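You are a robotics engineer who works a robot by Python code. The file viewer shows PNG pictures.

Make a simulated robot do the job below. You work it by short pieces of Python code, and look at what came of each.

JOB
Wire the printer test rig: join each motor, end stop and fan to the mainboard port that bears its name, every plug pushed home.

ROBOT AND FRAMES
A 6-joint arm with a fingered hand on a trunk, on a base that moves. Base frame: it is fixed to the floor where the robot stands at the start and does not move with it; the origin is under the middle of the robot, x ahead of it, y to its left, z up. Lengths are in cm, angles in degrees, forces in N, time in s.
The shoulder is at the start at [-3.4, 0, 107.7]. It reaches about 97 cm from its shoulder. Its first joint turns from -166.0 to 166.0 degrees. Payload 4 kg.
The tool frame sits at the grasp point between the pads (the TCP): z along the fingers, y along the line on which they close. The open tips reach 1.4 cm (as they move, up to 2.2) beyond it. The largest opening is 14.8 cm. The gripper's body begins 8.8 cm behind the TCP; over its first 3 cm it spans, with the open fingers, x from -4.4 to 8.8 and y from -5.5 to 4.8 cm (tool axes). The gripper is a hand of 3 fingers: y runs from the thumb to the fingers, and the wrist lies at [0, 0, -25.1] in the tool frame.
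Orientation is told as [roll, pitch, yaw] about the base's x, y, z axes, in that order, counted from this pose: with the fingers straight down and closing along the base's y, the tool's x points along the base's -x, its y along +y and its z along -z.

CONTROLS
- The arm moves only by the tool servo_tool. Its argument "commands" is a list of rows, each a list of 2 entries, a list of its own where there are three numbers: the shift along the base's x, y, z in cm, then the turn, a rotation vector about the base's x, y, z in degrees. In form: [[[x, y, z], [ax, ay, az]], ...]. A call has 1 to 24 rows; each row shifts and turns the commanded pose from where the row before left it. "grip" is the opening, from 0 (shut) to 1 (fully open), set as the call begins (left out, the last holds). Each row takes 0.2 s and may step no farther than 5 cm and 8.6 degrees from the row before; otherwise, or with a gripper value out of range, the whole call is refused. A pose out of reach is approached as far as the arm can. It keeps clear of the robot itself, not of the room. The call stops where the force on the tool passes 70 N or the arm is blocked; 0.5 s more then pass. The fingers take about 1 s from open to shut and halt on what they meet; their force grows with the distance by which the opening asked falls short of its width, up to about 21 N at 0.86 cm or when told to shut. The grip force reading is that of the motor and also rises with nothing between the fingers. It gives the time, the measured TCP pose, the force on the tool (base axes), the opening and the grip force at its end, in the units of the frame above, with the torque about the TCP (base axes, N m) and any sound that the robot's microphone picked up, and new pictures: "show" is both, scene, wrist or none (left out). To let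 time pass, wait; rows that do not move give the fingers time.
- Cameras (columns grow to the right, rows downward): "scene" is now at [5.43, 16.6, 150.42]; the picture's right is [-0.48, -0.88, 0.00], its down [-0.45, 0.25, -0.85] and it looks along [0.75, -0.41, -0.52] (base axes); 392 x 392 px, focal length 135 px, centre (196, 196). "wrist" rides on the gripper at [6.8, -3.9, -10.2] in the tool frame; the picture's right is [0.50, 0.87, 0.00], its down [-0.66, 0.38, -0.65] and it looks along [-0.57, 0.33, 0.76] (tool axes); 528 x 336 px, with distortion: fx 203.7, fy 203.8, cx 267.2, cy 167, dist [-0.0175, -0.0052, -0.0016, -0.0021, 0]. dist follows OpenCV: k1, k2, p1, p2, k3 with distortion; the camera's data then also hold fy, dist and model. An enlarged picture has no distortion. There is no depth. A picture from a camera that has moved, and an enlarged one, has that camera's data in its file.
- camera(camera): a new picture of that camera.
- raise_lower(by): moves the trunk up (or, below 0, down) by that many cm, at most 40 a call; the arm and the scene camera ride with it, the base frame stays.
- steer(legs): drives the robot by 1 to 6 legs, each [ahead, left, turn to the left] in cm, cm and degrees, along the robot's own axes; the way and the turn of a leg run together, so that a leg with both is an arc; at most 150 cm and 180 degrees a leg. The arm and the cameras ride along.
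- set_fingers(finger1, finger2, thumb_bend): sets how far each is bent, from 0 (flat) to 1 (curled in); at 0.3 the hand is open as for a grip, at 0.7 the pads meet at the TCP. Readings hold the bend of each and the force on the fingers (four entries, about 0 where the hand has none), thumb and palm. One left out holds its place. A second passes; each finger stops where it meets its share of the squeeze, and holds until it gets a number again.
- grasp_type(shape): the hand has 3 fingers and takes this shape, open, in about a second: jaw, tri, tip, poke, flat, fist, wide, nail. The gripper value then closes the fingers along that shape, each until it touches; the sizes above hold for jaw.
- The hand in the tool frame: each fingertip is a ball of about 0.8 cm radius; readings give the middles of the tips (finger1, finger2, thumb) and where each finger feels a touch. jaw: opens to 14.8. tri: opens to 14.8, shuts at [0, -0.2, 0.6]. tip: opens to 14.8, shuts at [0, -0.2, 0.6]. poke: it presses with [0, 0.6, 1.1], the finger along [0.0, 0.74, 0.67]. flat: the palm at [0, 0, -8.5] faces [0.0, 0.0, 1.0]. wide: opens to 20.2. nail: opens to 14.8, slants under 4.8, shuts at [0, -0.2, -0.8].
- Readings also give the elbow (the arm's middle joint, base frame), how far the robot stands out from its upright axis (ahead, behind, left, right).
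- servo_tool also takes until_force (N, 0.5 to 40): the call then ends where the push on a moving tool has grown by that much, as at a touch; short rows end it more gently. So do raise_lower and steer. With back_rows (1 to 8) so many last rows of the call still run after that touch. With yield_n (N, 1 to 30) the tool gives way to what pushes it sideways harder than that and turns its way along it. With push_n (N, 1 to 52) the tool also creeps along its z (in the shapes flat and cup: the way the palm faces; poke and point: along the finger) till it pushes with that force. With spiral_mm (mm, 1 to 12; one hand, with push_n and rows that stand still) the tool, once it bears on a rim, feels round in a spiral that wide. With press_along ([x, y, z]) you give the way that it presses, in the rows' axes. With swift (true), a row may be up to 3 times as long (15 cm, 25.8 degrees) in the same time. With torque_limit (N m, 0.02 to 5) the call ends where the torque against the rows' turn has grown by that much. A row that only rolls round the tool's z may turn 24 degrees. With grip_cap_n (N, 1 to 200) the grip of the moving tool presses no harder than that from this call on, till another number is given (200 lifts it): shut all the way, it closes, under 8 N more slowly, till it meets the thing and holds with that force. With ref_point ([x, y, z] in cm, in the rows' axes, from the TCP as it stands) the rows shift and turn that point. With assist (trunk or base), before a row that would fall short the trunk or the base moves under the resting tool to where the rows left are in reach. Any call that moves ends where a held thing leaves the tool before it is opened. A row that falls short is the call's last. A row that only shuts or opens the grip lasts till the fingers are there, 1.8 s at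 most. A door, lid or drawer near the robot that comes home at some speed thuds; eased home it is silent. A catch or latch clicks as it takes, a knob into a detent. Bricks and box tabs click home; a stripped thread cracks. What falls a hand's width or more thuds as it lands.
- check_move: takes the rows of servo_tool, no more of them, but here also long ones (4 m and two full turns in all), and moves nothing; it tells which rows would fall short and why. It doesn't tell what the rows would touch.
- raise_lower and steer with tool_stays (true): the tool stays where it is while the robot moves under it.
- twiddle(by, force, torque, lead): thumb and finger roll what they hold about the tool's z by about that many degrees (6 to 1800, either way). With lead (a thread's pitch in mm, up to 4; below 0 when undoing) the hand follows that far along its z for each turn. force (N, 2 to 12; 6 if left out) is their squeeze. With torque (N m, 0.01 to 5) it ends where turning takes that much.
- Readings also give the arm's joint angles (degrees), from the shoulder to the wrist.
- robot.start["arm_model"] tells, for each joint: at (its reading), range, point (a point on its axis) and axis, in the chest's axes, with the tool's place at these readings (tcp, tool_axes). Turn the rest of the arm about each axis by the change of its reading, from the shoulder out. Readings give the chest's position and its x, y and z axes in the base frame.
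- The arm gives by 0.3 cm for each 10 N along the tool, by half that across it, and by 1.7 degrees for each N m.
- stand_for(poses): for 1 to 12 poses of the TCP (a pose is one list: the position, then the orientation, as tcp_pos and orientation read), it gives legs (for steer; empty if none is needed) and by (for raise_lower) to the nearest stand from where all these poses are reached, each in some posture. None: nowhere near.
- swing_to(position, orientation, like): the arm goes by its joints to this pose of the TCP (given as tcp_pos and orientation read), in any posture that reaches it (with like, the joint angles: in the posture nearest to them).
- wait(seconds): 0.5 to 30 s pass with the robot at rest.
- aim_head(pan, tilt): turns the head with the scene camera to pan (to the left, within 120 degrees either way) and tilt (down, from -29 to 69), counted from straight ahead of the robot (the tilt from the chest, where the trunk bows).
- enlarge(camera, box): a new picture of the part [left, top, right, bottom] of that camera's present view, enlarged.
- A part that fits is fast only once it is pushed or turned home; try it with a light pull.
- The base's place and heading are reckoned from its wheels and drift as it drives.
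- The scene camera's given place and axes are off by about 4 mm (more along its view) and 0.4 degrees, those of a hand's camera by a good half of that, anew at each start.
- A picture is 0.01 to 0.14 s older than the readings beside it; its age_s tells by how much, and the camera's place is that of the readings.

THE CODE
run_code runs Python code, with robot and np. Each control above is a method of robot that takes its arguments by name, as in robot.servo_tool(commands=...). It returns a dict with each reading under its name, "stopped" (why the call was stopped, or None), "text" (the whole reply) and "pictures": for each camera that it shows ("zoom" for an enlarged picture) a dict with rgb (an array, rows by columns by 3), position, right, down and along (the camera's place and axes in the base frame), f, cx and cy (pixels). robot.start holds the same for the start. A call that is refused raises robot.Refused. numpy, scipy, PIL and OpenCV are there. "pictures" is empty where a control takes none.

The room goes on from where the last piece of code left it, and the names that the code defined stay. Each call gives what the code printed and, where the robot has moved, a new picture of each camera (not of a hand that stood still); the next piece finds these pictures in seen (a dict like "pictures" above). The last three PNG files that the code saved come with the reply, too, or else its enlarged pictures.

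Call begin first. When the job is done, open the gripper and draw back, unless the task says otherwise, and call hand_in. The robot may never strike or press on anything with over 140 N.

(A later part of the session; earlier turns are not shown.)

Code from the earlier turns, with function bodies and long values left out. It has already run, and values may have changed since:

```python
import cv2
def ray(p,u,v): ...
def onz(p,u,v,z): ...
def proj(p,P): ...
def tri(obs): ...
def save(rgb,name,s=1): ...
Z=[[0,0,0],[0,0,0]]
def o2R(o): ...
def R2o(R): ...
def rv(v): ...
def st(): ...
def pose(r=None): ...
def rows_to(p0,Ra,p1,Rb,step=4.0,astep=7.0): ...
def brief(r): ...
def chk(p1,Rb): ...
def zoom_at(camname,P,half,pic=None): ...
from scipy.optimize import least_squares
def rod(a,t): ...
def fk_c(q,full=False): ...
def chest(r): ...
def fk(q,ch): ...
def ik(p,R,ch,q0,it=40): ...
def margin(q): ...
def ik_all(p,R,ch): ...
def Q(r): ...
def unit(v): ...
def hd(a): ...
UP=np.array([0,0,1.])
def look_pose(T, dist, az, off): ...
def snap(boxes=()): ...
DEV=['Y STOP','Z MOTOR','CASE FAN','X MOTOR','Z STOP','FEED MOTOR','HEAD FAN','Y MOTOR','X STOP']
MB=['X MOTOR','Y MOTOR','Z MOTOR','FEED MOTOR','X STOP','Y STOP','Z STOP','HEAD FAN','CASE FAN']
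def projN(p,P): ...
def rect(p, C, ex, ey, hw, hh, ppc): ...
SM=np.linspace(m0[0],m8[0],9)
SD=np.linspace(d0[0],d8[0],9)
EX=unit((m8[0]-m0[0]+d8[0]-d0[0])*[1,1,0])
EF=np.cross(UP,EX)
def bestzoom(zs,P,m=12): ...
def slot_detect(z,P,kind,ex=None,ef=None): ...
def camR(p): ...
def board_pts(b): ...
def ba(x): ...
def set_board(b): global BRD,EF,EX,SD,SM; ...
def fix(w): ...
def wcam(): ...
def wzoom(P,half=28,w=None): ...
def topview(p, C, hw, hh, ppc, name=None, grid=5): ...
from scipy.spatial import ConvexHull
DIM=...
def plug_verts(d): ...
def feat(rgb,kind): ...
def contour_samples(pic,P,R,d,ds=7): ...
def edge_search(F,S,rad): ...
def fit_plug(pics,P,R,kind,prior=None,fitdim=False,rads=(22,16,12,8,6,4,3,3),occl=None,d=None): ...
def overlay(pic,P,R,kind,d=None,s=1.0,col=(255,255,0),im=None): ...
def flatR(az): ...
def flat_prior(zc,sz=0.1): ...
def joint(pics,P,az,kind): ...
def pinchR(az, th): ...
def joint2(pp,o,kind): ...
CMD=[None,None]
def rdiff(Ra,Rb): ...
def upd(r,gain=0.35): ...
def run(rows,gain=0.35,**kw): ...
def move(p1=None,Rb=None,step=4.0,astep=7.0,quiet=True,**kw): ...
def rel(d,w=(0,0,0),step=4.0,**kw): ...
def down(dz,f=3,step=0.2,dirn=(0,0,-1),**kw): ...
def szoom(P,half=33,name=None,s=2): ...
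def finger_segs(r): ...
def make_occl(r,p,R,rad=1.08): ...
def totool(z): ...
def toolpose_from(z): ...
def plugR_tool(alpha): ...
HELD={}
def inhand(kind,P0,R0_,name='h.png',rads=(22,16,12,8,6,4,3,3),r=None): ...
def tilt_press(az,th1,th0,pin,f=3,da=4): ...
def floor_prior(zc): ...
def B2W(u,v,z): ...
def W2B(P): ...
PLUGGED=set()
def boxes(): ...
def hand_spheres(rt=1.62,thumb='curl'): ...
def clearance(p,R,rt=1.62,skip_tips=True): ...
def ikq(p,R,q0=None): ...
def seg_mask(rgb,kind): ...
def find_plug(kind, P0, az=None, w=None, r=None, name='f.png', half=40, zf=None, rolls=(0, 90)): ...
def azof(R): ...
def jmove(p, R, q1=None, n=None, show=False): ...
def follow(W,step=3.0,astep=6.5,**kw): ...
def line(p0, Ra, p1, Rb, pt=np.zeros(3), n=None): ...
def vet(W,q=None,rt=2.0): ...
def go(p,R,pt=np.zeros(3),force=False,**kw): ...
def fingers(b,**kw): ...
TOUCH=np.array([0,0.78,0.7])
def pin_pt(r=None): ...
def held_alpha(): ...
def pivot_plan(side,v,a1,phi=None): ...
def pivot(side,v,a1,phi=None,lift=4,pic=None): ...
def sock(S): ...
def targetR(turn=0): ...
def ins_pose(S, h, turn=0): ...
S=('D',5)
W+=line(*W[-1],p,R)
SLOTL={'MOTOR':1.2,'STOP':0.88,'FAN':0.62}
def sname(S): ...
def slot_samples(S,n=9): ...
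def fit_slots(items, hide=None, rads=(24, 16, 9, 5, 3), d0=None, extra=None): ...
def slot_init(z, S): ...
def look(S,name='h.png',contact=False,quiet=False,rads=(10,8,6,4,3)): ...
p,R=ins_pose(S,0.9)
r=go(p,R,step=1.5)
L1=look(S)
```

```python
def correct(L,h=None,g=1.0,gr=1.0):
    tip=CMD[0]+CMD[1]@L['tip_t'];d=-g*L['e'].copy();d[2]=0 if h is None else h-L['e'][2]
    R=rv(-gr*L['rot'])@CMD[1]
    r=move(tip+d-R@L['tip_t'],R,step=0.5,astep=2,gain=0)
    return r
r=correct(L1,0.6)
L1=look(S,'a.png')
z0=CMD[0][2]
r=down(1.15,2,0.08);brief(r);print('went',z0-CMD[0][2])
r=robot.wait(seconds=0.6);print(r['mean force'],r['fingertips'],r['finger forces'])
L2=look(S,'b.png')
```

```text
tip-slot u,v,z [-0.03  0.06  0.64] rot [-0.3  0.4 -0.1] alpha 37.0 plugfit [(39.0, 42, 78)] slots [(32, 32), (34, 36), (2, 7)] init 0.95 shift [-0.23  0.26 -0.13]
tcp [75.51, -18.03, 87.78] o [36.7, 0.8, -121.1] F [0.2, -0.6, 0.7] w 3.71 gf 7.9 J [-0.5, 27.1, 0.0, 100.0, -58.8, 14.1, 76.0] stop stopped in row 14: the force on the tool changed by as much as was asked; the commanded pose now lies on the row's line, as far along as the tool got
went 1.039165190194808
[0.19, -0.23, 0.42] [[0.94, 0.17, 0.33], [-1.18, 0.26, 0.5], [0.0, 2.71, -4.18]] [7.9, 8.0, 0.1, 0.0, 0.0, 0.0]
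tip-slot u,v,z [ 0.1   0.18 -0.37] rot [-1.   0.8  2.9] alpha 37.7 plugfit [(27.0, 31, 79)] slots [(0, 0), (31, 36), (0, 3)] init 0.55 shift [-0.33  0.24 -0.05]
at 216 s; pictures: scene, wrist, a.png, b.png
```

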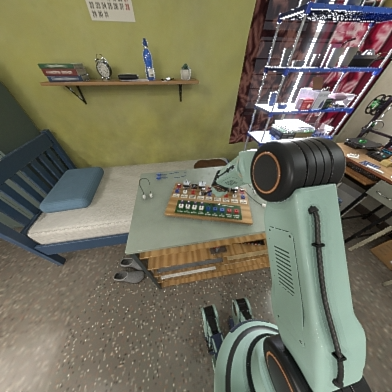

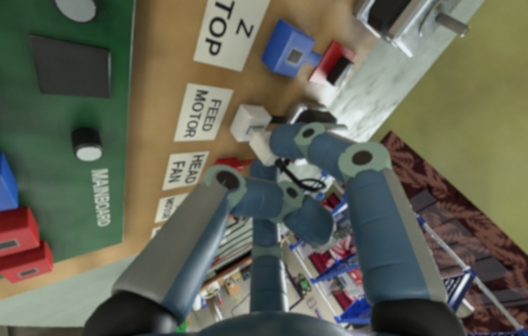

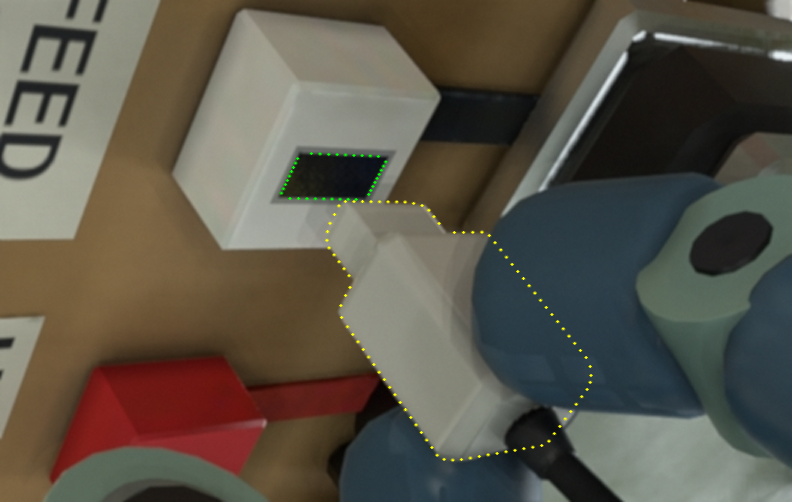

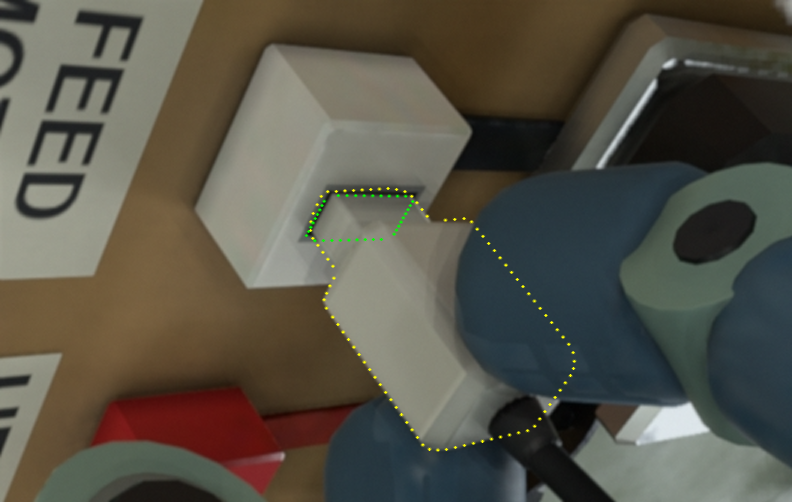

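```python
def push_steps(n,dz=0.1,fmax=12):
    for i in range(n):
        r=run([[[0,0,-dz],[0,0,0]],Z,Z,Z],gain=0)
        F=np.array(r['mean force']);print(i,'z',r['tcp_pos'][2],'F uvz',np.array([F@EX,F@EF,F[2]]),r['fingertips'][:2],r['finger forces'][:2],r.get('sound'),r['stopped'])
        if np.linalg.norm(F)>fmax or r['stopped']:break
    return r
r=push_steps(7,0.1,9)
print(r['text'])
L2=look(S,'b.png')
```

```text
0 z 87.77 F uvz [ 0.71 -0.42  2.22] [[1.03, 0.3, 0.34], [-1.18, 0.26, 0.5]] [7.8, 8.5] None None
1 z 87.67 F uvz [ 0.17 -0.18  3.73] [[1.03, 0.3, 0.34], [-1.22, 0.35, 0.34]] [8.1, 8.7] None None
2 z 87.67 F uvz [ 0.76 -0.19  3.26] [[1.03, 0.3, 0.34], [-1.22, 0.35, 0.34]] [8.1, 8.6] None None
3 z 87.61 F uvz [ 0.26 -0.55  5.07] [[1.03, 0.3, 0.34], [-1.22, 0.35, 0.34]] [8.4, 8.9] None None
4 z 87.52 F uvz [ 0.64 -0.4   5.69] [[1.03, 0.3, 0.34], [-1.22, 0.35, 0.34]] [8.4, 9.1] None None
5 z 87.52 F uvz [ 0.79 -0.47  5.75] [[1.03, 0.3, 0.34], [-1.22, 0.35, 0.34]] [8.4, 9.1] None None
6 z 87.51 F uvz [ 0.44 -0.76  7.17] [[1.03, 0.3, 0.34], [-1.22, 0.35, 0.34]] [8.6, 9.3] None None
clock: 223.0
tcp_pos: [75.64, -18.18, 87.51]
orientation: [37.0, 0.9, -121.2]
contact_force: [0.0, -0.7, 7.1]
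mean force: [-0.88, -0.03, 7.17]
wrist_torque: [-0.06, -0.02, -0.06]
gripper_width: 3.69
finger_force: 8.6
shape: fingers
bend: [0.7, 0.68, 1.0]
finger forces: [8.6, 9.3, 0.1, 0.0, 0.0, 0.1]
fingertips: [[1.03, 0.3, 0.34], [-1.22, 0.35, 0.34], [0.02, 2.7, -4.12]]
touch: [[0.57, 0.42, 0.35], [-0.68, 0.37, 0.38], -]
joint angles: [-0.6, 27.6, 0.0, 100.0, -62.0, 13.9, 79.4]
elbow: [37.03, -6.4, 130.16]
joints allow a turn about the tool's z of: [90.0, -250.0]
trunk travel left (down, up): [-18.7, 13.0]
robot x, y, heading: [15.28, -2.78, -9.8]
stands out: [65.0, 31.2, 34.8, 26.0]
chest position: [8.34, -1.5, 104.09]
chest axes: [[0.9679, -0.1723, -0.1829], [0.1752, 0.9845, 0.0], [0.1801, -0.032, 0.9831]]
head pan, tilt: [-10.1, 45.0]
tip-slot u,v,z [ 0.04  0.02 -0.52] rot [-4.4 -0.1  4.8] alpha 41.3 plugfit [(17.0, 24, 81)] slots [(0, 0), (18, 23)] init 0.45 shift [-0.15  0.19 -0.25]
at 223 s; pictures: scene, wrist, b.png
```

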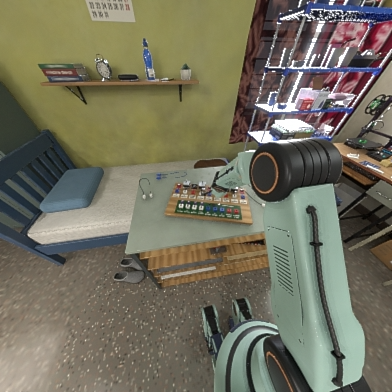

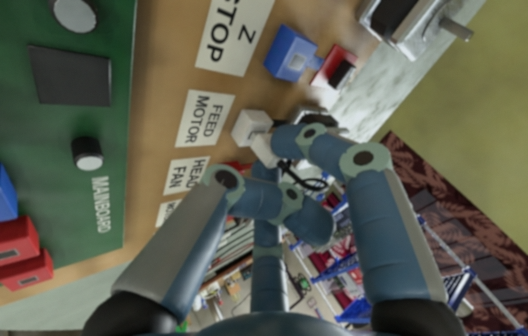

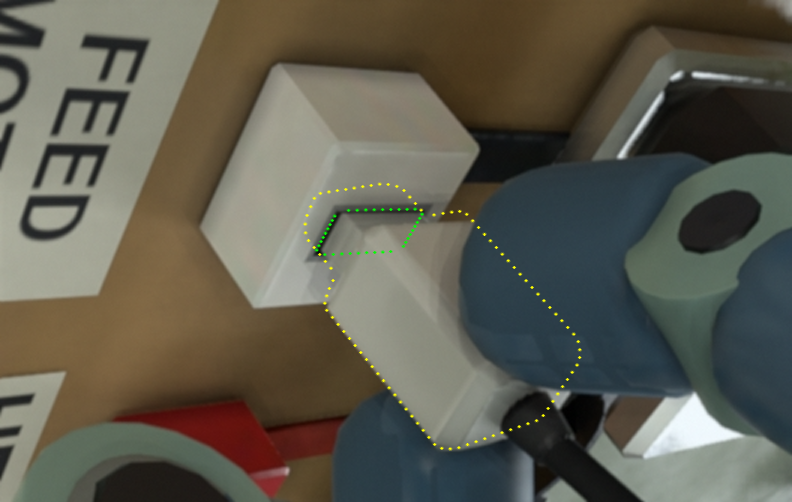

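```python
r=push_steps(7,0.1,13)
print(r['text'][:400])
L2=look(S,'b.png')
```

```text
0 z 87.38 F uvz [-0.4  -0.63  7.88] [[1.02, 0.49, 0.29], [-1.19, 0.46, 0.42]] [8.9, 9.0] None None
1 z 87.35 F uvz [ 0.12 -1.    8.43] [[1.02, 0.49, 0.29], [-1.19, 0.46, 0.42]] [9.0, 9.3] None None
2 z 86.99 F uvz [ 0.41 -0.47  4.12] [[0.98, 0.3, 0.43], [-1.27, 0.28, 0.39]] [8.1, 8.5] None None
3 z 86.98 F uvz [ 0.06 -0.44  4.33] [[0.98, 0.3, 0.43], [-1.14, 0.48, 0.47]] [8.2, 8.6] None None
4 z 86.97 F uvz [0.23 0.08 5.92] [[0.98, 0.3, 0.43], [-1.14, 0.48, 0.47]] [8.6, 8.9] None None
5 z 86.97 F uvz [ 0.09 -0.45  6.38] [[0.98, 0.3, 0.43], [-1.14, 0.48, 0.47]] [8.7, 9.0] None None
6 z 86.95 F uvz [ 0.29 -0.84  8.52] [[1.01, 0.44, 0.28], [-1.14, 0.48, 0.47]] [9.0, 9.4] None None
clock: 230.0
tcp_pos: [75.5, -18.03, 86.95]
orientation: [37.0, 1.0, -121.2]
contact_force: [-1.0, 0.2, 8.3]
mean force: [-0.88, 0.14, 8.52]
wrist_torque: [-0.01, -0.03, -0.03]
gripper_width: 3.63
finger_force: 9.1
shape: fingers
bend: [0.7, 0.68, 1.0]
finger forces: [9.0, 9.4, 0.0, 0.0, 0.0, 0.1]
fingertips: [[1.01, 0.44, 0.28], [-1.14, 0.48, 0.47], [0.04, 2.73, -4.11]]
touch: [[0.54, 0.34, 0.3],
tip-slot u,v,z [-0.13 -0.25 -0.98] rot [-3.4  2.1  4.6] alpha 40.6 plugfit [(17.0, 25, 81)] slots [(0, 0), (0, 0)] init 0.43 shift [0. 0. 0.]
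at 230 s; pictures: scene, wrist, b.png
```

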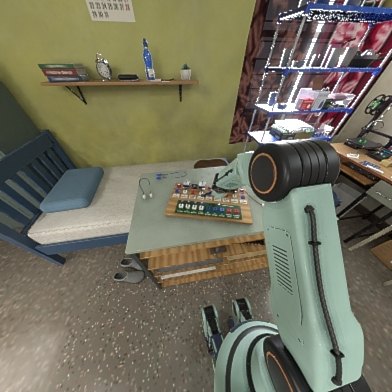

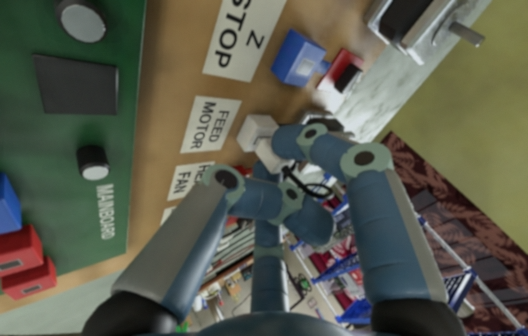

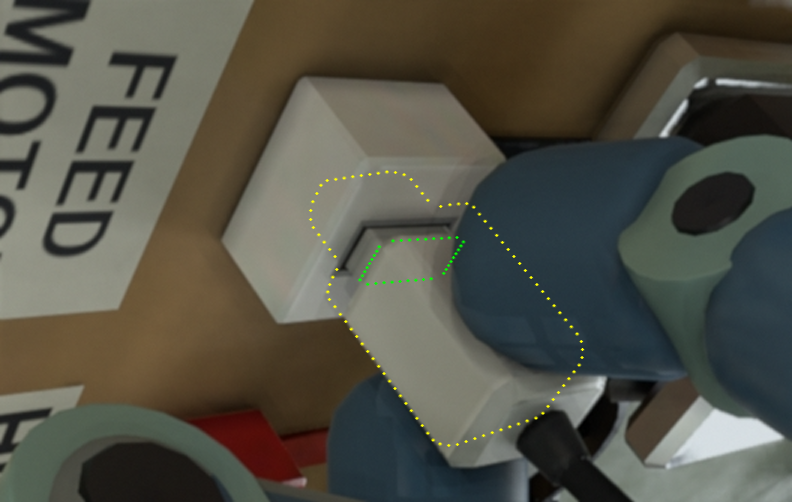

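```python
save(wzoom(sock(S)+[0,0,0.5],28)['rgb'],'a.png',2)
r=run([[[0,0,0.45],[0,0,0]],Z,Z,Z],gain=0);print(r['mean force'],r['tcp_pos'])
r=fingers(0.62);print(r['fingertips'],r['finger forces'])
def retreat(dist=4,dirn=None):
    d=-CMD[1][:,2] if dirn is None else np.array(dirn,float);tgt=CMD[0]+d*dist
    for i in range(3):
        r=run(rows_to(CMD[0],CMD[1],tgt,CMD[1],0.8),until_force=4)
        if not r['stopped']:break
        if 'left the tool' not in r['stopped']:brief(r);break
    return r
r=retreat(3);PLUGGED.add(S)
save(wzoom(sock(S)+[0,0,0.5],28)['rgb'],'b.png',2)
```

```text
[0.3, 0.9, 2.59] [75.57, -18.32, 86.92]
[[2.1, 1.09, 0.69], [-2.02, 1.1, 0.6], [-0.03, 2.7, -4.17]] [0.0, 0.0, 0.0, 0.0, 0.1, 0.0]
at 234 s; pictures: scene, wrist, a.png, b.png
```

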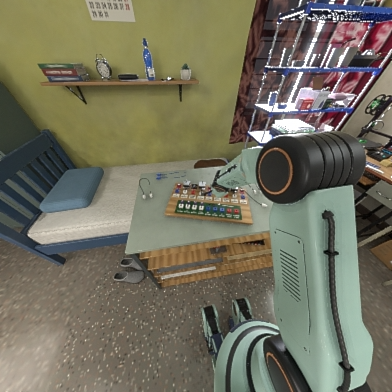

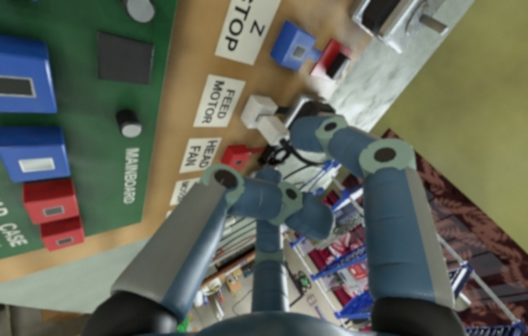

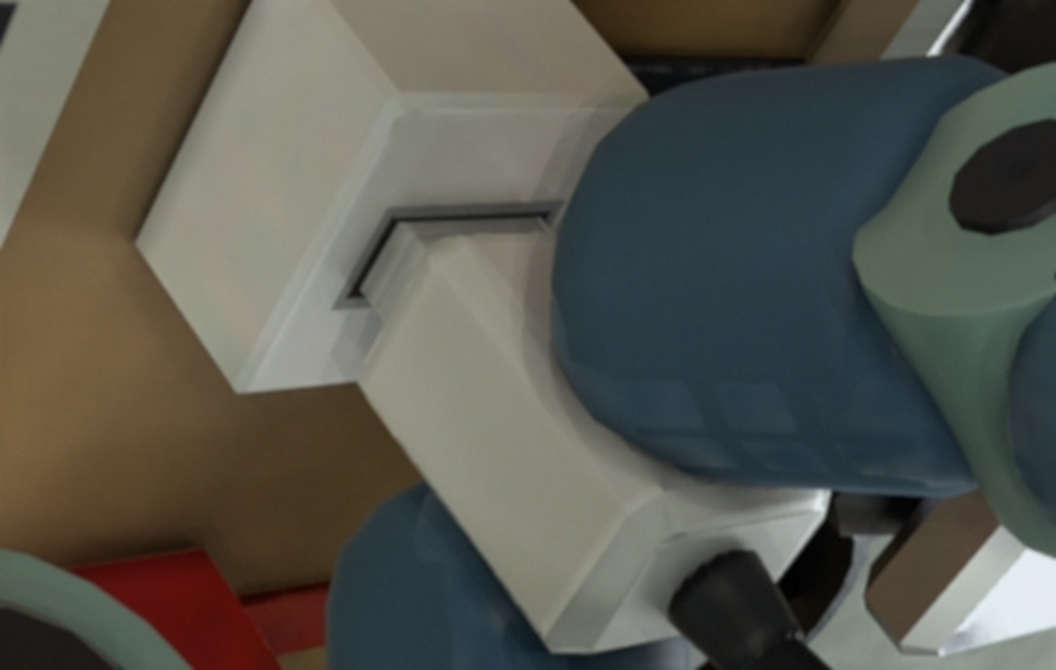

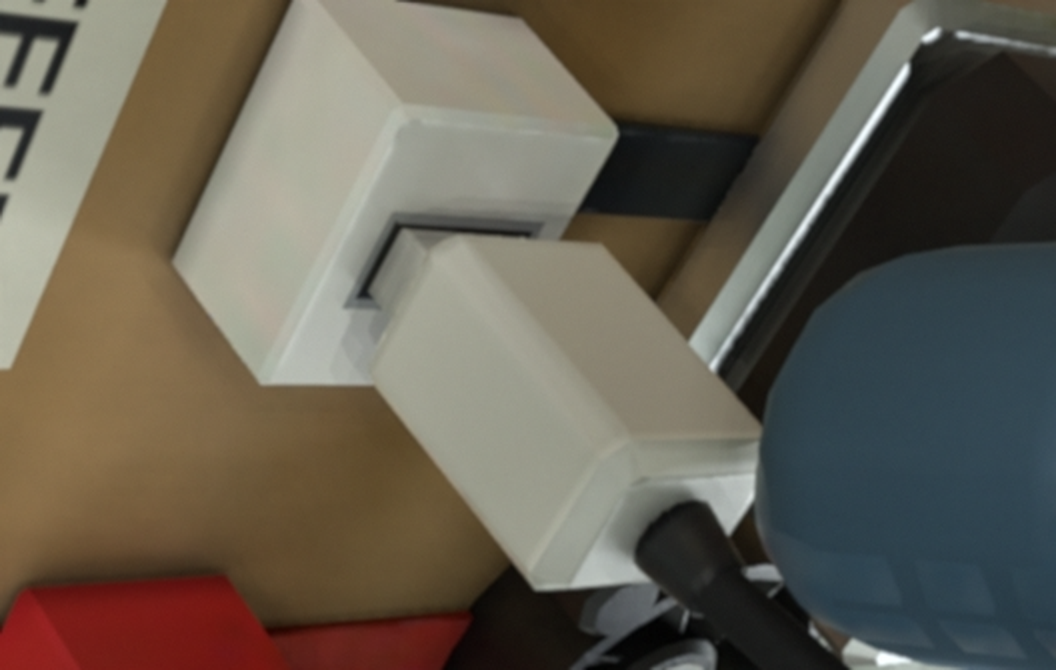

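```python
KIND={'MOTOR':'w','STOP':'b','FAN':'r'}
def skind(S): return [v for k,v in KIND.items() if k in sname(S)][0]
def seat(S,name='h.png',turn=0,gap0=0.2):
    r=st();w=wcam();kind=skind(S);p,R=toolpose_from(w);z=wzoom(sock(S)+[0,0,0.7],32,w);oc=make_occl(r,p,R);C=sock(S)
    best=None
    def occ2(pic,X): return oc(pic,X)|(X[:,2]<P0[2]+0.1)
    for sh in ([0,0,0],[0,0,.25],[0,0,-.25]):
        P0=C+[0,0,gap0]+np.array(sh);R0_=targetR(turn);ray_=unit(P0-z['position'])
        pr=lambda P,Rp: np.r_[(P-P0)@ray_/0.1,rdiff(Rp,R0_)/2]
        f=fit_plug([z],P0,R0_,kind,prior=pr,rads=(26,20,14,9,6,4,3),occl=occ2)
        if best is None or f[3][0][0]>best[3][0][0]:best=f
    P0,R0_=best[:2]
    def hide(pic,X):
        h=oc(pic,X);uv=projN(pic,X);e=ConvexHull(projN(pic,P0+plug_verts(DIM[kind])[0]@R0_.T)).equations
        h|=(uv@e[:,:2].T+e[:,2]).max(1)<2
        tc=np.array(pic['position'])-C;rel_=X-X.mean(0);L=np.abs(rel_@EF).max()
        far=((np.abs(rel_@EX)>0.299)&((rel_@EX)*(tc@EX)<0))|((np.abs(rel_@EF)>L-1e-3)&((rel_@EF)*(tc@EF)<0))
        return h|far
    res=[]
    for g in np.arange(-0.1,0.65,0.05):
        d=P0+R0_[:,0]*g-C
        X,N=slot_samples(S);m=~hide(z,X+d)
        cen=X.mean(0);ring=lambda k:projN(z,X+d+N[:,1]*k).astype(np.float32)-.5
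        G=z['rgb'].max(2).astype(np.float32);sm=lambda uv:cv2.remap(G,uv[:,:1].copy(),uv[:,1:].copy(),cv2.INTER_LINEAR)[:,0]
        res.append((g,(sm(ring(0.035))-sm(ring(-0.025)))[m].mean() if m.sum()>3 else 0,m.sum()))
    g,sc,n=max(res,key=lambda a:a[1]);rot=rdiff(R0_,targetR(turn))
    print('seat',S,sname(S),'gap %.2f (score %.0f, n %d)'%(g,sc,n),'shoulder-nominal',W2B(P0)-W2B(C),'tilt',rot.round(1),best[3])
    if name:
        im=overlay(z,P0,R0_,kind,s=1.5);d=P0+R0_[:,0]*g-C
        for uv in projN(z,slot_samples(S)[0]+d):cv2.circle(im,(int(uv[0]*1.5*16-8),int(uv[1]*1.5*16-8)),12,(0,255,0),-1,cv2.LINE_AA,4)
        save(im,name)
    return P0,R0_,g
Ps,Rs,g=seat(S,'a.png')
```

```text
seat ('D', 5) FEED MOTOR gap 0.40 (score 39, n 18) shoulder-nominal [ 0.01 -0.26  0.2 ] tilt [0.1 0.2 2.9] [(34.0, 38, 79)]
at 235 s; pictures: scene, wrist, a.png
```

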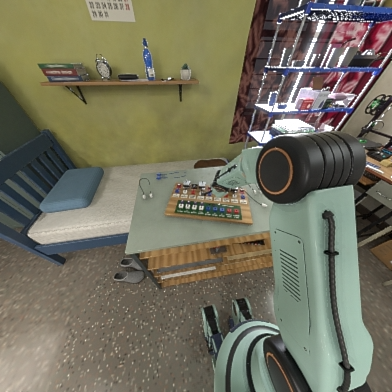

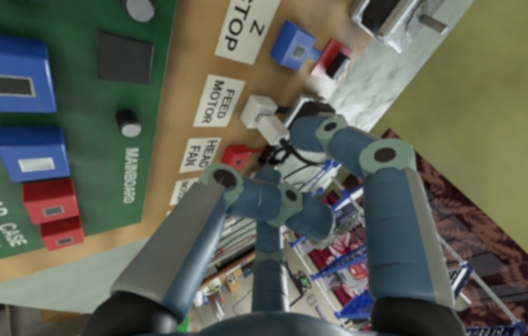

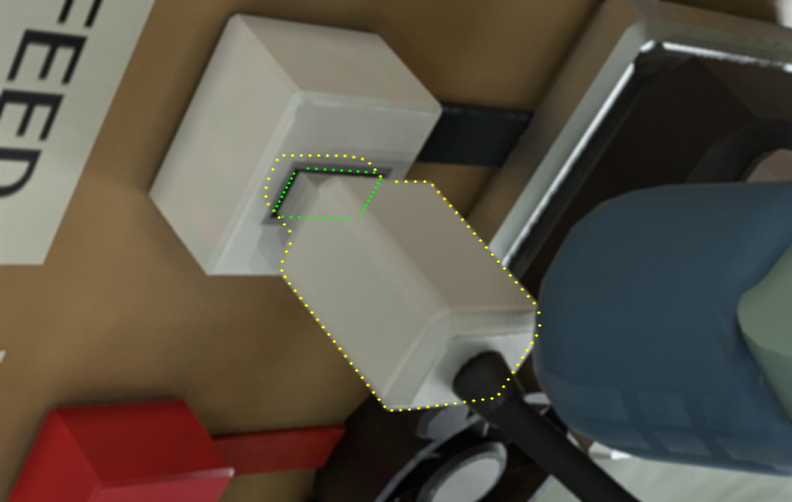

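```python
def insR(alpha,turn=0): return targetR(turn)@plugR_tool(alpha).T
top=Ps-2.22*Rs[:,0]
PP=np.array([0,0.5,0.58])
R=insR(20)
r=fingers(0.635)
print(vet(line(*CMD,top+[0,0,1.0]-R@PP,R,PP)))
r=go(top+[0,0,1.05]-R@PP,R,PP,step=0.8,astep=3);brief(r)
r=fingers(0.69);print(r['fingertips'],r['finger forces'],r['contact_force'])
Ps,Rs,g=seat(S,'a.png',gap0=0.3)
p,R=toolpose_from(wcam());top=Ps-2.22*Rs[:,0];print([W2B(p+R@t)-W2B(top) for t in r['fingertips'][:2]])
```

```text
{'ok': True, 'margin': 46, 'clear': 1.0, 'table': 7.9, 'jump': 15, 'q': array([ 2., 30., 85., -8., 36., 21.])}
tcp [75.26, -18.14, 89.3] o [20.0, 0.1, -117.8] F [-0.2, -0.9, -0.3] w 3.57 gf 0.1 J [2.1, 29.9, 0.0, 84.6, -8.4, 35.7, 21.8] stop None
[[0.93, 0.43, 0.55], [-0.96, 0.5, 0.66], [0.0, 2.89, -4.1]] [0.0, 0.0, 0.0, 0.0, 0.1, 0.1] [-0.2, -1.3, -0.7]
seat ('D', 5) FEED MOTOR gap 0.40 (score 54, n 11) shoulder-nominal [-0.04 -0.14  0.28] tilt [0.2 0.6 1. ] [(25.0, 29, 77)]
[array([-0.99, -0.17,  0.95]), array([ 0.9 , -0.07,  0.87])]
at 239 s; pictures: scene, wrist, a.png
```

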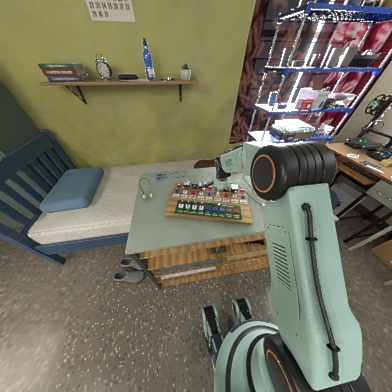

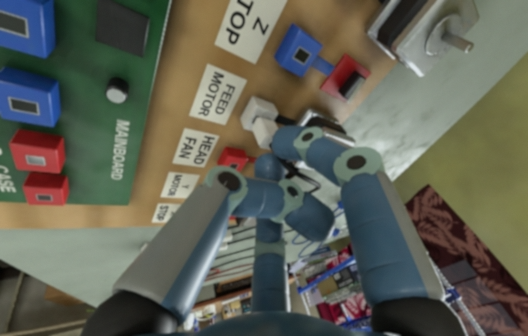

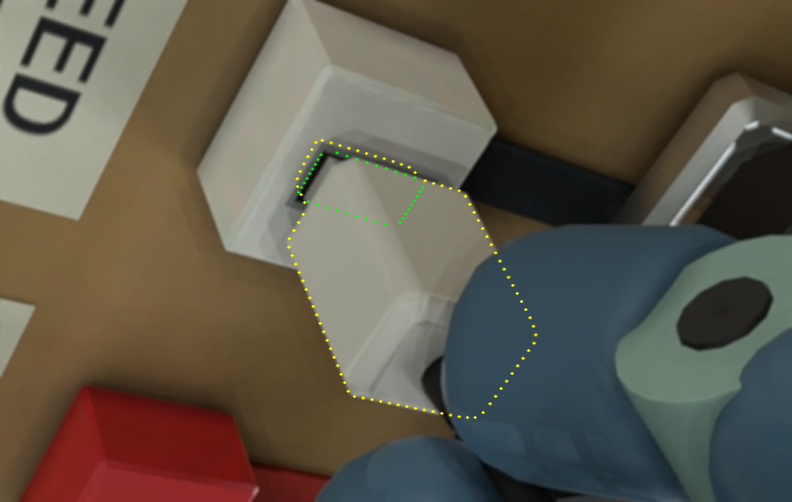

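```python
r=rel(0.1*EF,gain=0)
r=fingers(0.71);print(r['fingertips'],r['finger forces'],r['contact_force'])
r=down(0.8,3,0.1);brief(r)
r=push_steps(14,0.12,22)
Ps,Rs,g=seat(S,'a.png',gap0=0.1)
```

```text
[[0.8, 0.39, 0.56], [-0.85, 0.39, 0.65], [0.04, 2.74, -3.88]] [0.0, 0.0, 0.0, 0.0, 0.0, 0.0] [-0.2, -0.2, 1.0]
tcp [75.45, -18.22, 89.16] o [20.1, 0.0, -117.8] F [0.7, -0.7, 2.4] w 3.87 gf 0.0 J [2.1, 30.0, 0.0, 84.6, -8.5, 35.6, 21.9] stop stopped in row 5: the force on the tool changed by as much as was asked; the commanded pose now lies on the row's line, as far along as the tool got
0 z 89.12 F uvz [-0.09  0.15  3.18] [[0.6, 0.37, 0.58], [-0.8, 0.41, 0.64]] [0.0, 0.0] None None
1 z 89.08 F uvz [0.22 0.07 3.82] [[0.6, 0.37, 0.58], [-0.84, 0.3, 0.45]] [0.0, 0.1] None None
2 z 89.06 F uvz [-0.1   0.08  5.16] [[0.6, 0.37, 0.58], [-0.68, 0.39, 0.48]] [0.0, 0.1] None None
3 z 89.06 F uvz [ 0.44 -0.23  6.35] [[0.83, 0.22, 0.6], [-0.36, 0.25, 0.58]] [0.0, 2.3] None None
4 z 88.86 F uvz [ 0.69 -0.16  6.62] [[0.75, 0.27, 0.53], [-0.54, 0.12, 0.45]] [0.0, 6.7] None None
5 z 88.73 F uvz [1.1  0.27 6.76] [[0.77, 0.34, 0.55], [-0.5, 0.41, 0.54]] [0.0, 3.7] None None
6 z 88.65 F uvz [ 2.43 -1.56  6.34] [[0.83, 0.62, 0.63], [-0.32, 0.36, 0.56]] [0.4, 6.9] None None
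7 z 88.52 F uvz [ 2.22 -0.65  8.01] [[0.5, -0.08, 0.43], [-0.79, 0.37, 0.5]] [0.0, 0.1] None stopped in row 4: the held thing left the tool; the commanded pose is now the measured one
seat ('D', 5) FEED MOTOR gap 0.25 (score 34, n 9) shoulder-nominal [-0.07 -0.08  0.07] tilt [-0.9  1.6  0.5] [(22.0, 25, 78)]
at 254 s; pictures: scene, wrist, a.png
```

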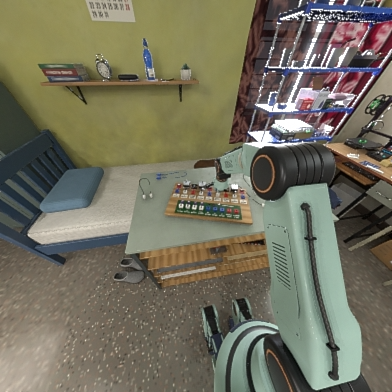

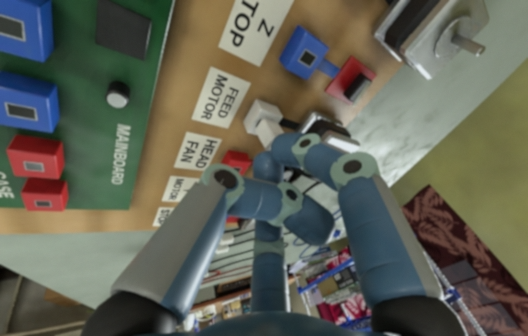

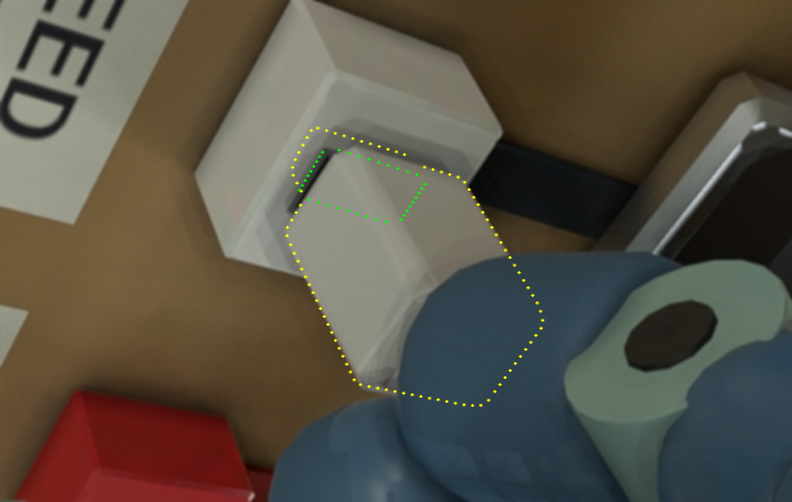

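```python
r=robot.wait(seconds=0.6);print(r['text'][:700])
r=push_steps(10,0.15,20)
Ps,Rs,g=seat(S,'a.png',gap0=0.1)
```

```text
clock: 254.6
tcp_pos: [75.31, -18.15, 88.65]
orientation: [20.6, 0.0, -117.8]
contact_force: [0.3, 0.0, 3.1]
mean force: [-0.17, 0.16, 2.52]
wrist_torque: [0.04, -0.04, 0.03]
gripper_width: 3.96
finger_force: 2.3
shape: fingers
bend: [0.71, 0.71, 1.0]
finger forces: [3.4, 1.7, 0.0, 0.0, 0.1, 0.0]
fingertips: [[0.95, -0.13, 0.51], [-0.66, 0.29, 0.47], [-0.08, 2.71, -4.25]]
touch: [[0.51, -0.04, 1.37], [-0.54, 0.15, 1.31], -]
joint angles: [2.2, 30.3, 0.0, 85.1, -8.9, 34.6, 22.2]
elbow: [37.86, -7.67, 129.24]
trunk travel left (down, up): [-18.7, 13.0]
robot x, y, heading: [15.28, -2.78, -9.8]
stands out: [65.1, 31.1, 34.8, 26.0]
chest position: [8.38, -1.5, 104.09]
chest axes: [[0.9679, -0.17
0 z 88.74 F uvz [ 0.17 -1.13  5.77] [[0.44, 0.43, 0.45], [-0.61, 0.37, 0.59]] [8.6, 0.0] None None
1 z 88.69 F uvz [ 1.65 -1.93  8.07] [[0.53, 0.41, 0.68], [-0.61, 0.37, 0.59]] [3.2, 6.6] None None
2 z 88.79 F uvz [ 1.47 -2.45 10.31] [[0.79, 0.17, 0.59], [-0.35, 0.22, 0.63]] [2.9, 10.3] None None
3 z 88.59 F uvz [-0.41 -3.15 12.01] [[0.48, 0.39, 0.48], [-0.8, 0.43, 0.52]] [7.1, 6.9] None None
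4 z 88.66 F uvz [ 1.63 -2.24 15.83] [[0.81, 0.28, 0.6], [-0.4, 0.14, 0.58]] [4.7, 13.1] None None
5 z 88.58 F uvz [-0.21 -3.11 17.99] [[0.5, 0.31, 0.59], [-0.7, 0.3, 0.46]] [10.9, 10.2] None None
6 z 88.55 F uvz [ 0.7  -2.34 20.47] [[0.54, 0.44, 0.53], [-0.7, 0.3, 0.46]] [11.9, 10.9] None None
seat ('D', 5) FEED MOTOR gap 0.40 (score 16, n 11) shoulder-nominal [-0.09 -0.01 -0.15] tilt [-0.2 -0.5 -0. ] [(20.0, 24, 78)]
at 264 s; pictures: scene, wrist, a.png
```

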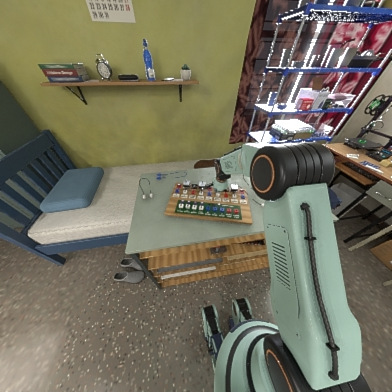

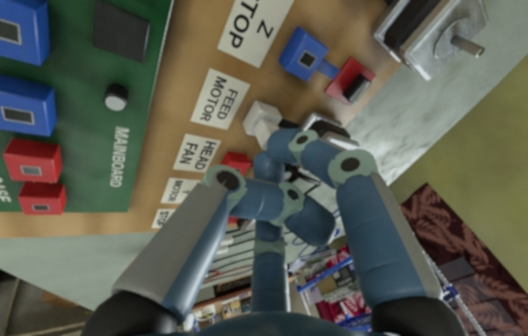

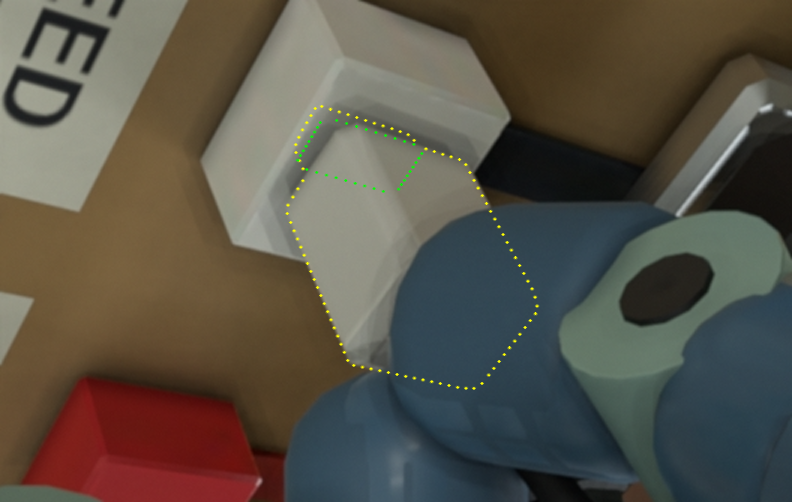

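```python
r=run([[[0,0,0.4],[0,0,0]]]*4+[Z,Z],gain=0);CMD[0]=None;upd(r);brief(r)
r=fingers(0.62)
r=retreat(1.5)
R=insR(42);r=go(top+[0,0,1.5]-1.5*EF-R@PP,R,PP,step=1,astep=4);brief(r)
save(wzoom(sock(S)+[0,0,0.5],28)['rgb'],'a.png',2)
Ps,Rs,g=seat(S,None,gap0=0.0)
```

```text
tcp [75.23, -18.27, 88.82] o [20.5, 0.0, -117.7] F [-1.2, 0.0, 1.8] w 3.72 gf 0.1 J [2.2, 30.1, 0.0, 85.2, -8.9, 34.8, 22.1] stop stopped in row 5: the held thing left the tool; the commanded pose is now the measured one
tcp [74.03, -17.52, 89.55] o [42.0, 0.0, -117.6] F [0.6, -0.5, -0.1] w 3.65 gf 0.0 J [-1.0, 22.9, 0.0, 107.6, -97.2, 12.6, 111.4] stop None
seat ('D', 5) FEED MOTOR gap 0.30 (score 26, n 12) shoulder-nominal [ 0.06 -0.16 -0.24] tilt [-0.7 -0.6  0.2] [(44.0, 50, 80)]
at 270 s; pictures: scene, wrist, a.png
```

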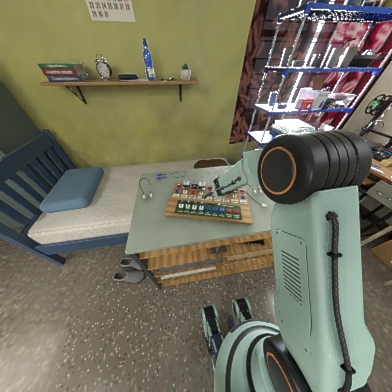

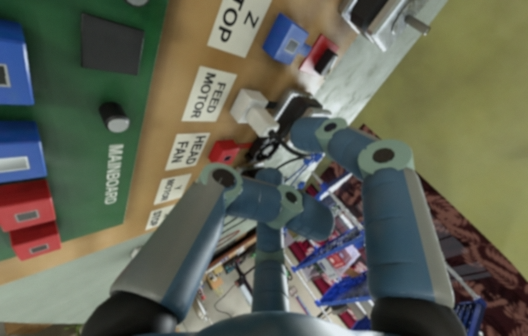

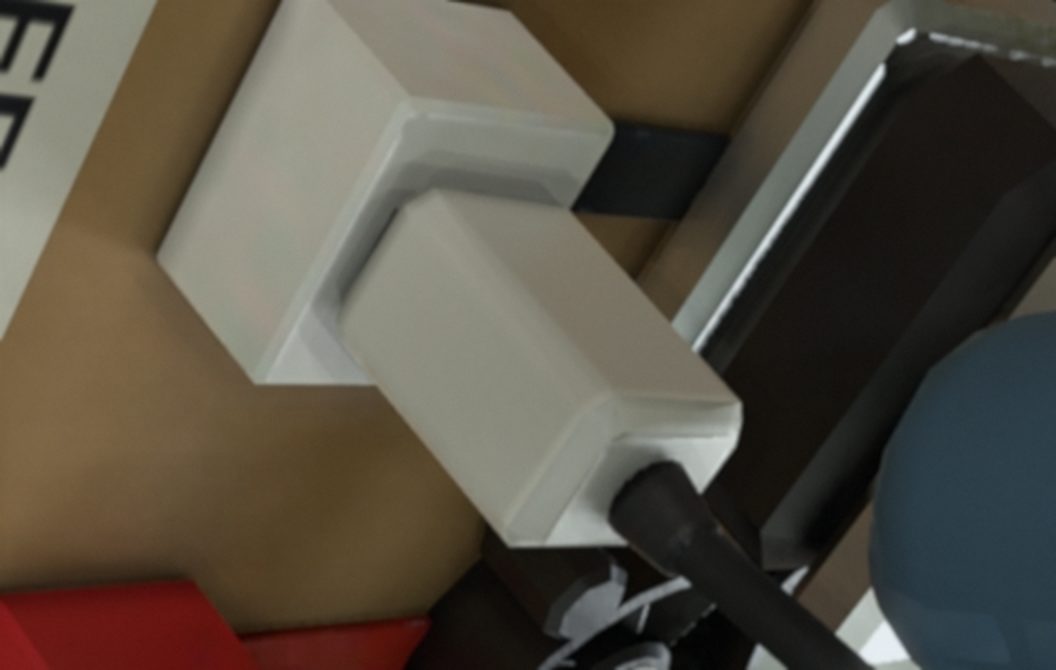

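```python
SOUNDS=[]
def run(rows,gain=0.35,**kw):
    tries=0
    while rows:
        part=rows[:24];rows=rows[24:]
        p0,Ra=CMD
        r=robot.servo_tool(commands=part,**kw)
        for ln in r['text'].split('\n'):
            if 'sound' in ln.lower() or 'heard' in ln.lower(): print('  [',ln,']');SOUNDS.append((r['clock'],ln))
        for d,w in part: CMD[:]=[CMD[0]+np.array(d),rv(w)@CMD[1]]
        upd(r,gain if not rows else 0)
        if r['stopped']:
            if 'left the tool' in r['stopped'] and not HELD.get('on') and tries<4:
                import re
                k=int(re.search(r'row (\d+)',r['stopped']).group(1));tries+=1
                for d,w in part[:k]: p0=p0+np.array(d);Ra=rv(w)@Ra
                rows=rows_to(CMD[0],CMD[1],p0,Ra,1.0,4)+part[k:]+rows
                continue
            break
    return r
HELD['on']=False
r=retreat(5,unit(UP-0.3*EF))
p,R=look_pose([60,-42,83],26,-60,30);print(vet(line(*CMD,p,R)))
r=go(CMD[0]+[0,0,4],insR(20));r=go(p,R);brief(r)
w=wcam();z=fix(robot.enlarge(camera='wrist',box=[60,0,460,250])['pictures']['zoom'])
topview(w,[64,-40,83],26,22,18,'a.png');
```

```text
{'ok': True, 'margin': 38, 'clear': 6.39, 'table': 9.0, 'jump': 18, 'q': array([ 30.,  32.,  73.,   9.,  76., -43.])}
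tcp [56.41, -35.84, 93.99] o [-5.4, 9.5, -90.6] F [-0.8, 0.9, -0.4] w 3.68 gf 0.0 J [30.3, 32.0, 0.0, 73.0, 9.3, 76.3, -43.3] stop None
at 277 s; pictures: scene, wrist, a.png
```

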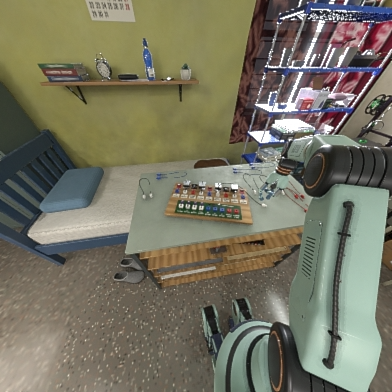

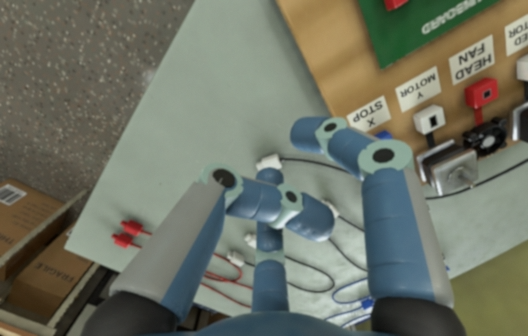

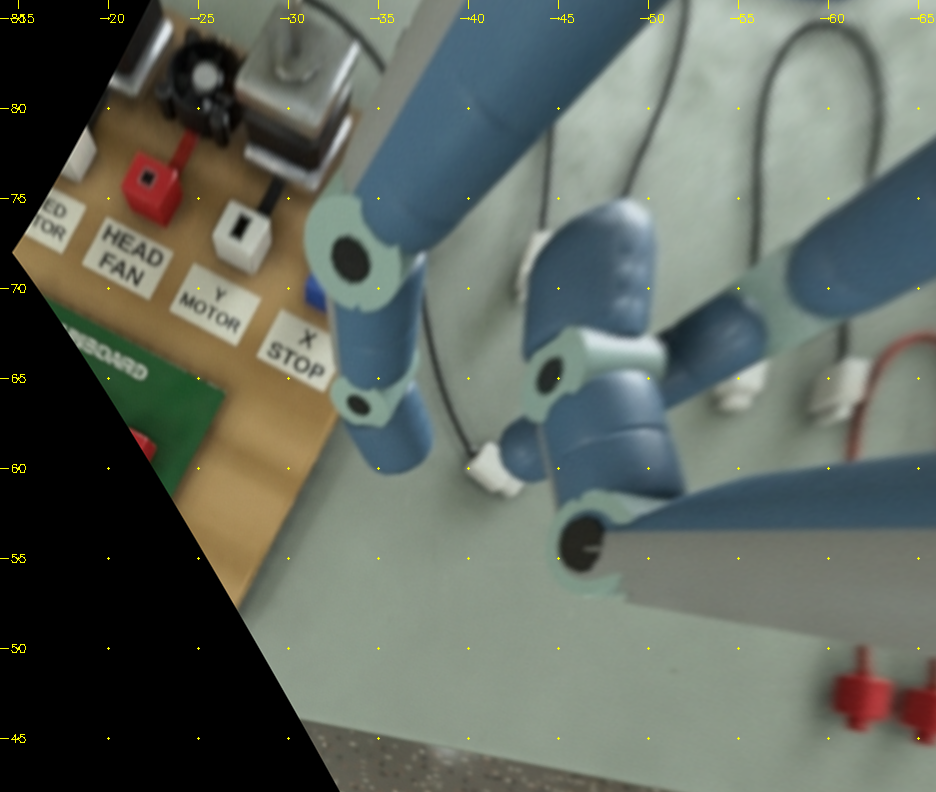

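```python
def hover_find(kind,P0,az,th=20,h=4.5,name='f.png',rolls=(0,90),zf=None,azhint=True):
    R=pinchR(az,th);P0=np.array(P0,float)
    # stand a little towards the cord, so that the plug shows between the thumb and finger 1
    p=P0+[0,0,h]-1.5*hd(az)-1.2*R[:,0]*0-R@TOUCH
    r=go(p,R,TOUCH)
    return find_plug(kind,P0,az if azhint else None,name=name,rolls=rolls,zf=zf)
r=fingers(0.6)
PB,RB=hover_find('w',[59.8,-41.5,83],-140,20)
def pick_options(P,Rp,ths=(60,55,45,35,25,10)):
    for th in ths:
        R=pinchR(azof(Rp),th);p=P-1.55*Rp[:,0]-R@TOUCH;q=ikq(p,R)
        print(th,None if q is None else (q.round(),round(margin(q))),clearance(p,R,2.1))
pick_options(PB,RB)
```

```text
plug mid [ 60.08 -41.37  83.04] az -128.2 pitch -1.0 roll 83.8 [(48.0, 49, 62)]
60 (array([  9.,  58.,  58., -54.,  85., -50.]), 30) (-0.61, 0.34)
55 (array([ 10.,  55.,  60., -50.,  82., -52.]), 33) (0.28, 0.53)
45 (array([ 13.,  51.,  64., -43.,  74., -56.]), 41) (2.15, 0.9)
35 (array([ 16.,  47.,  67., -34.,  68., -61.]), 47) (3.35, 1.24)
25 (array([ 20.,  44.,  70., -24.,  63., -69.]), 52) (4.12, 1.54)
10 (array([ 26.,  42.,  71.,  -6.,  58., -84.]), 57) (5.38, 1.89)
at 280 s; pictures: scene, wrist, f.png
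```

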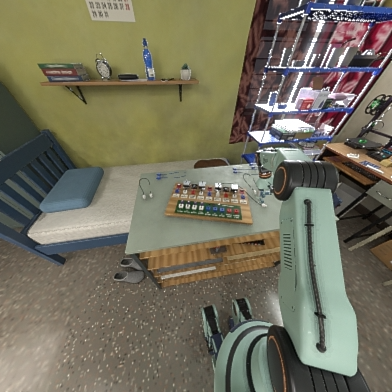

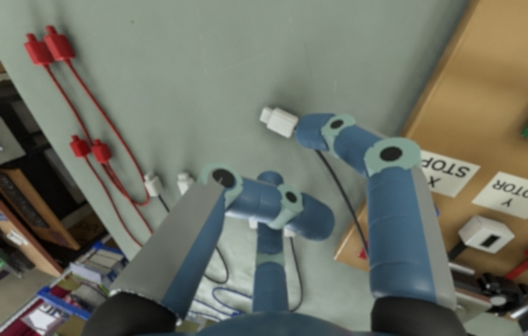

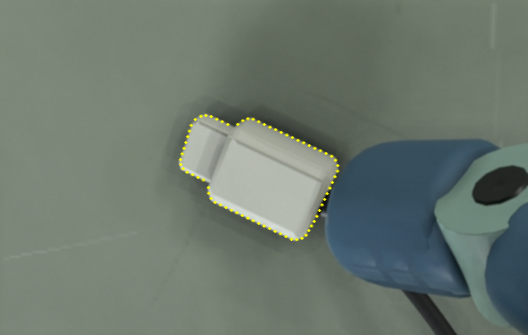

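```python
def held_alpha():
    R=HELD['R'];return np.degrees(np.arctan2(-R[1,0],R[2,0]))
def inhand(kind,P0,R0_,name='h.png',rads=(22,16,12,8,6,4,3,3),r=None,multi=False):
    r=r or st();upd(r,0);w=wcam();zt=totool(w);u,v=proj(zt,P0-0.6*R0_[:,0]);hw,hh=47,30
    z=fix(robot.enlarge(camera='wrist',box=[int(u-hw),int(v-hh),int(u+hw),int(v+hh)])['pictures']['zoom']);zt=totool(z)
    ft=np.array(r['fingertips']);mid=(ft[0]+ft[1])/2;oc=make_occl(r,np.zeros(3),np.eye(3))
    def pr(P,R):
        q=R.T@(mid-P);return np.array([(P+q[0]*R[:,0]-mid)[0]/0.1])
    best=None
    for da,dl in ([(0,0),(10,0),(-10,0),(0,0.3),(0,-0.3)] if multi else [(0,0)]):
        Rn=rv([da,0,0]);f=fit_plug([zt],mid+Rn@(P0+dl*R0_[:,0]-mid),Rn@R0_,kind,prior=pr,rads=rads,occl=oc)
        if best is None or f[3][0][0]>best[3][0][0]:best=f
        if f[3][0][0]>0.85*f[3][0][1] and f[3][0][0]>45:break
    P,R=best[:2];HELD.update(P=P,R=R,kind=kind,z=z)
    al=held_alpha()
    print('in hand alpha %.1f'%al,'off',rdiff(R,plugR_tool(al)@rv([HELD.get('roll',0),0,0])).round(1),'pinch in plug',R.T@(mid-P),best[3],'N',r['finger forces'][:2])
    if name:save(overlay(zt,P,R,kind),name)
    return P,R
def grab(kind,P,Rp,th,back=1.55,zf=None,lift=3,name='h.png',relook=True):
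    az=azof(Rp);roll=0 if abs(Rp[2,2])>abs(Rp[2,1]) else 90
    R=pinchR(az,th);G=P-back*Rp[:,0]
    fingers(0.615)
    if relook:
        r=go(G+[0,0,3.5]-1.0*hd(az)-R@TOUCH,R,TOUCH)
        P,Rp=find_plug(kind,P-1.1*Rp[:,0],az,name='f.png',rolls=(roll,),zf=zf);az=azof(Rp);R=pinchR(az,th);G=P-back*Rp[:,0]
    r=go(G+[0,0,1.9]-R@TOUCH,R,TOUCH,step=1.5)
    fingers(0.632 if roll==0 else 0.62)
    r=move(G+[0,0,0.7]-R@TOUCH,R,step=0.6,until_force=4)
    if not r['stopped']: r=down(1.2,2.2,0.1)
    tp=CMD[0]+CMD[1]@TOUCH;print('touch-G',tp-G,r['contact_force'],bool(r['stopped']))
    if r['stopped']:rel([0,0,0.05],gain=0)
    r=fingers(0.8);print(r['fingertips'][:2],r['finger forces'][:2])
    HELD.update(on=True,roll=roll,kind=kind,d=np.zeros(3),dz=0)
    r=rel([0,0,0.8],step=0.4)
    if min(r['finger forces'][:2])<6: r=fingers(0.8)
    r=rel([0,0,lift-0.8],step=0.8)
    Rh=plugR_tool(90-th)@rv([roll,0,0])
    return inhand(kind,pin_pt(r)+Rh[:,0]*back,Rh,name,multi=True)
grab('w',PB,RB,45);
```

```text
plug mid [ 60.26 -41.29  82.9 ] az -129.4 pitch 0.6 roll 89.9 [(33.0, 33, 61)]
touch-G [ 0.01 -0.06  0.19] [0.8, -0.6, 1.3] True
[[2.04, 0.93, 0.79], [-0.53, -0.02, -0.11]] [5.3, 5.2]
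in hand alpha 45.0 off [-0.  0.  0.] pinch in plug [-1.59  0.08  0.  ] [(0.0, 1, 111)] N [0.0, 0.0]
at 294 s; pictures: scene, wrist, f.png, h.png
```

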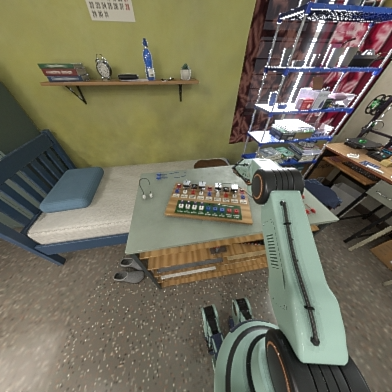

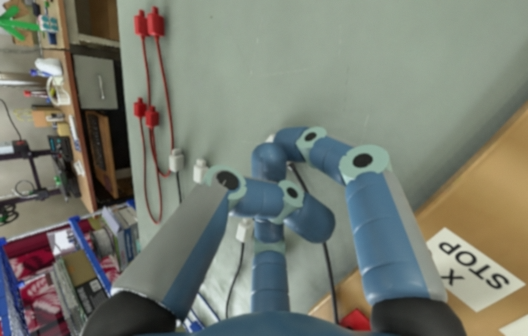

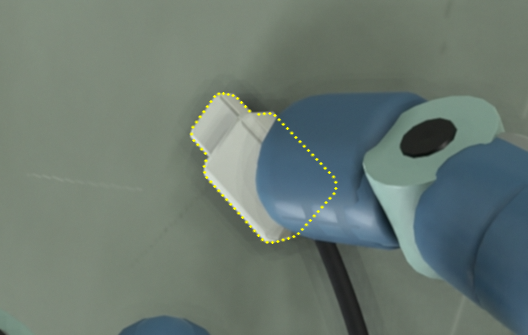

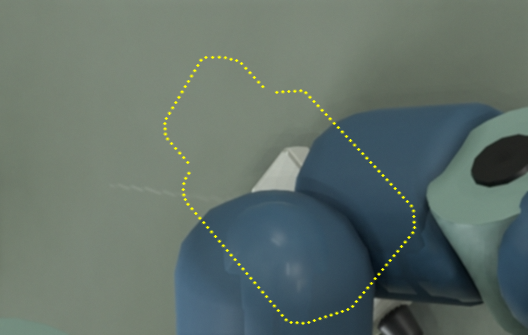

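```python
HELD['on']=False
r=fingers(0.6);r=rel([0,0,2],step=1)
PB,RB=hover_find('w',PB-1.1*RB[:,0],-129,30,name='a.png',azhint=False)
pick_options(PB,RB,(55,45,35))
```

```text
plug mid [ 61.24 -43.05  82.88] az -133.6 pitch 0.8 roll 90.2 [(52.0, 56, 56)]
55 (array([ 12.,  63.,  44., -48.,  90., -56.]), 25) (0.49, 0.36)
45 (array([ 14.,  57.,  50., -40.,  82., -58.]), 33) (2.42, 0.73)
35 (array([ 17.,  53.,  55., -31.,  75., -62.]), 40) (3.88, 1.07)
at 297 s; pictures: scene, wrist, a.png
```

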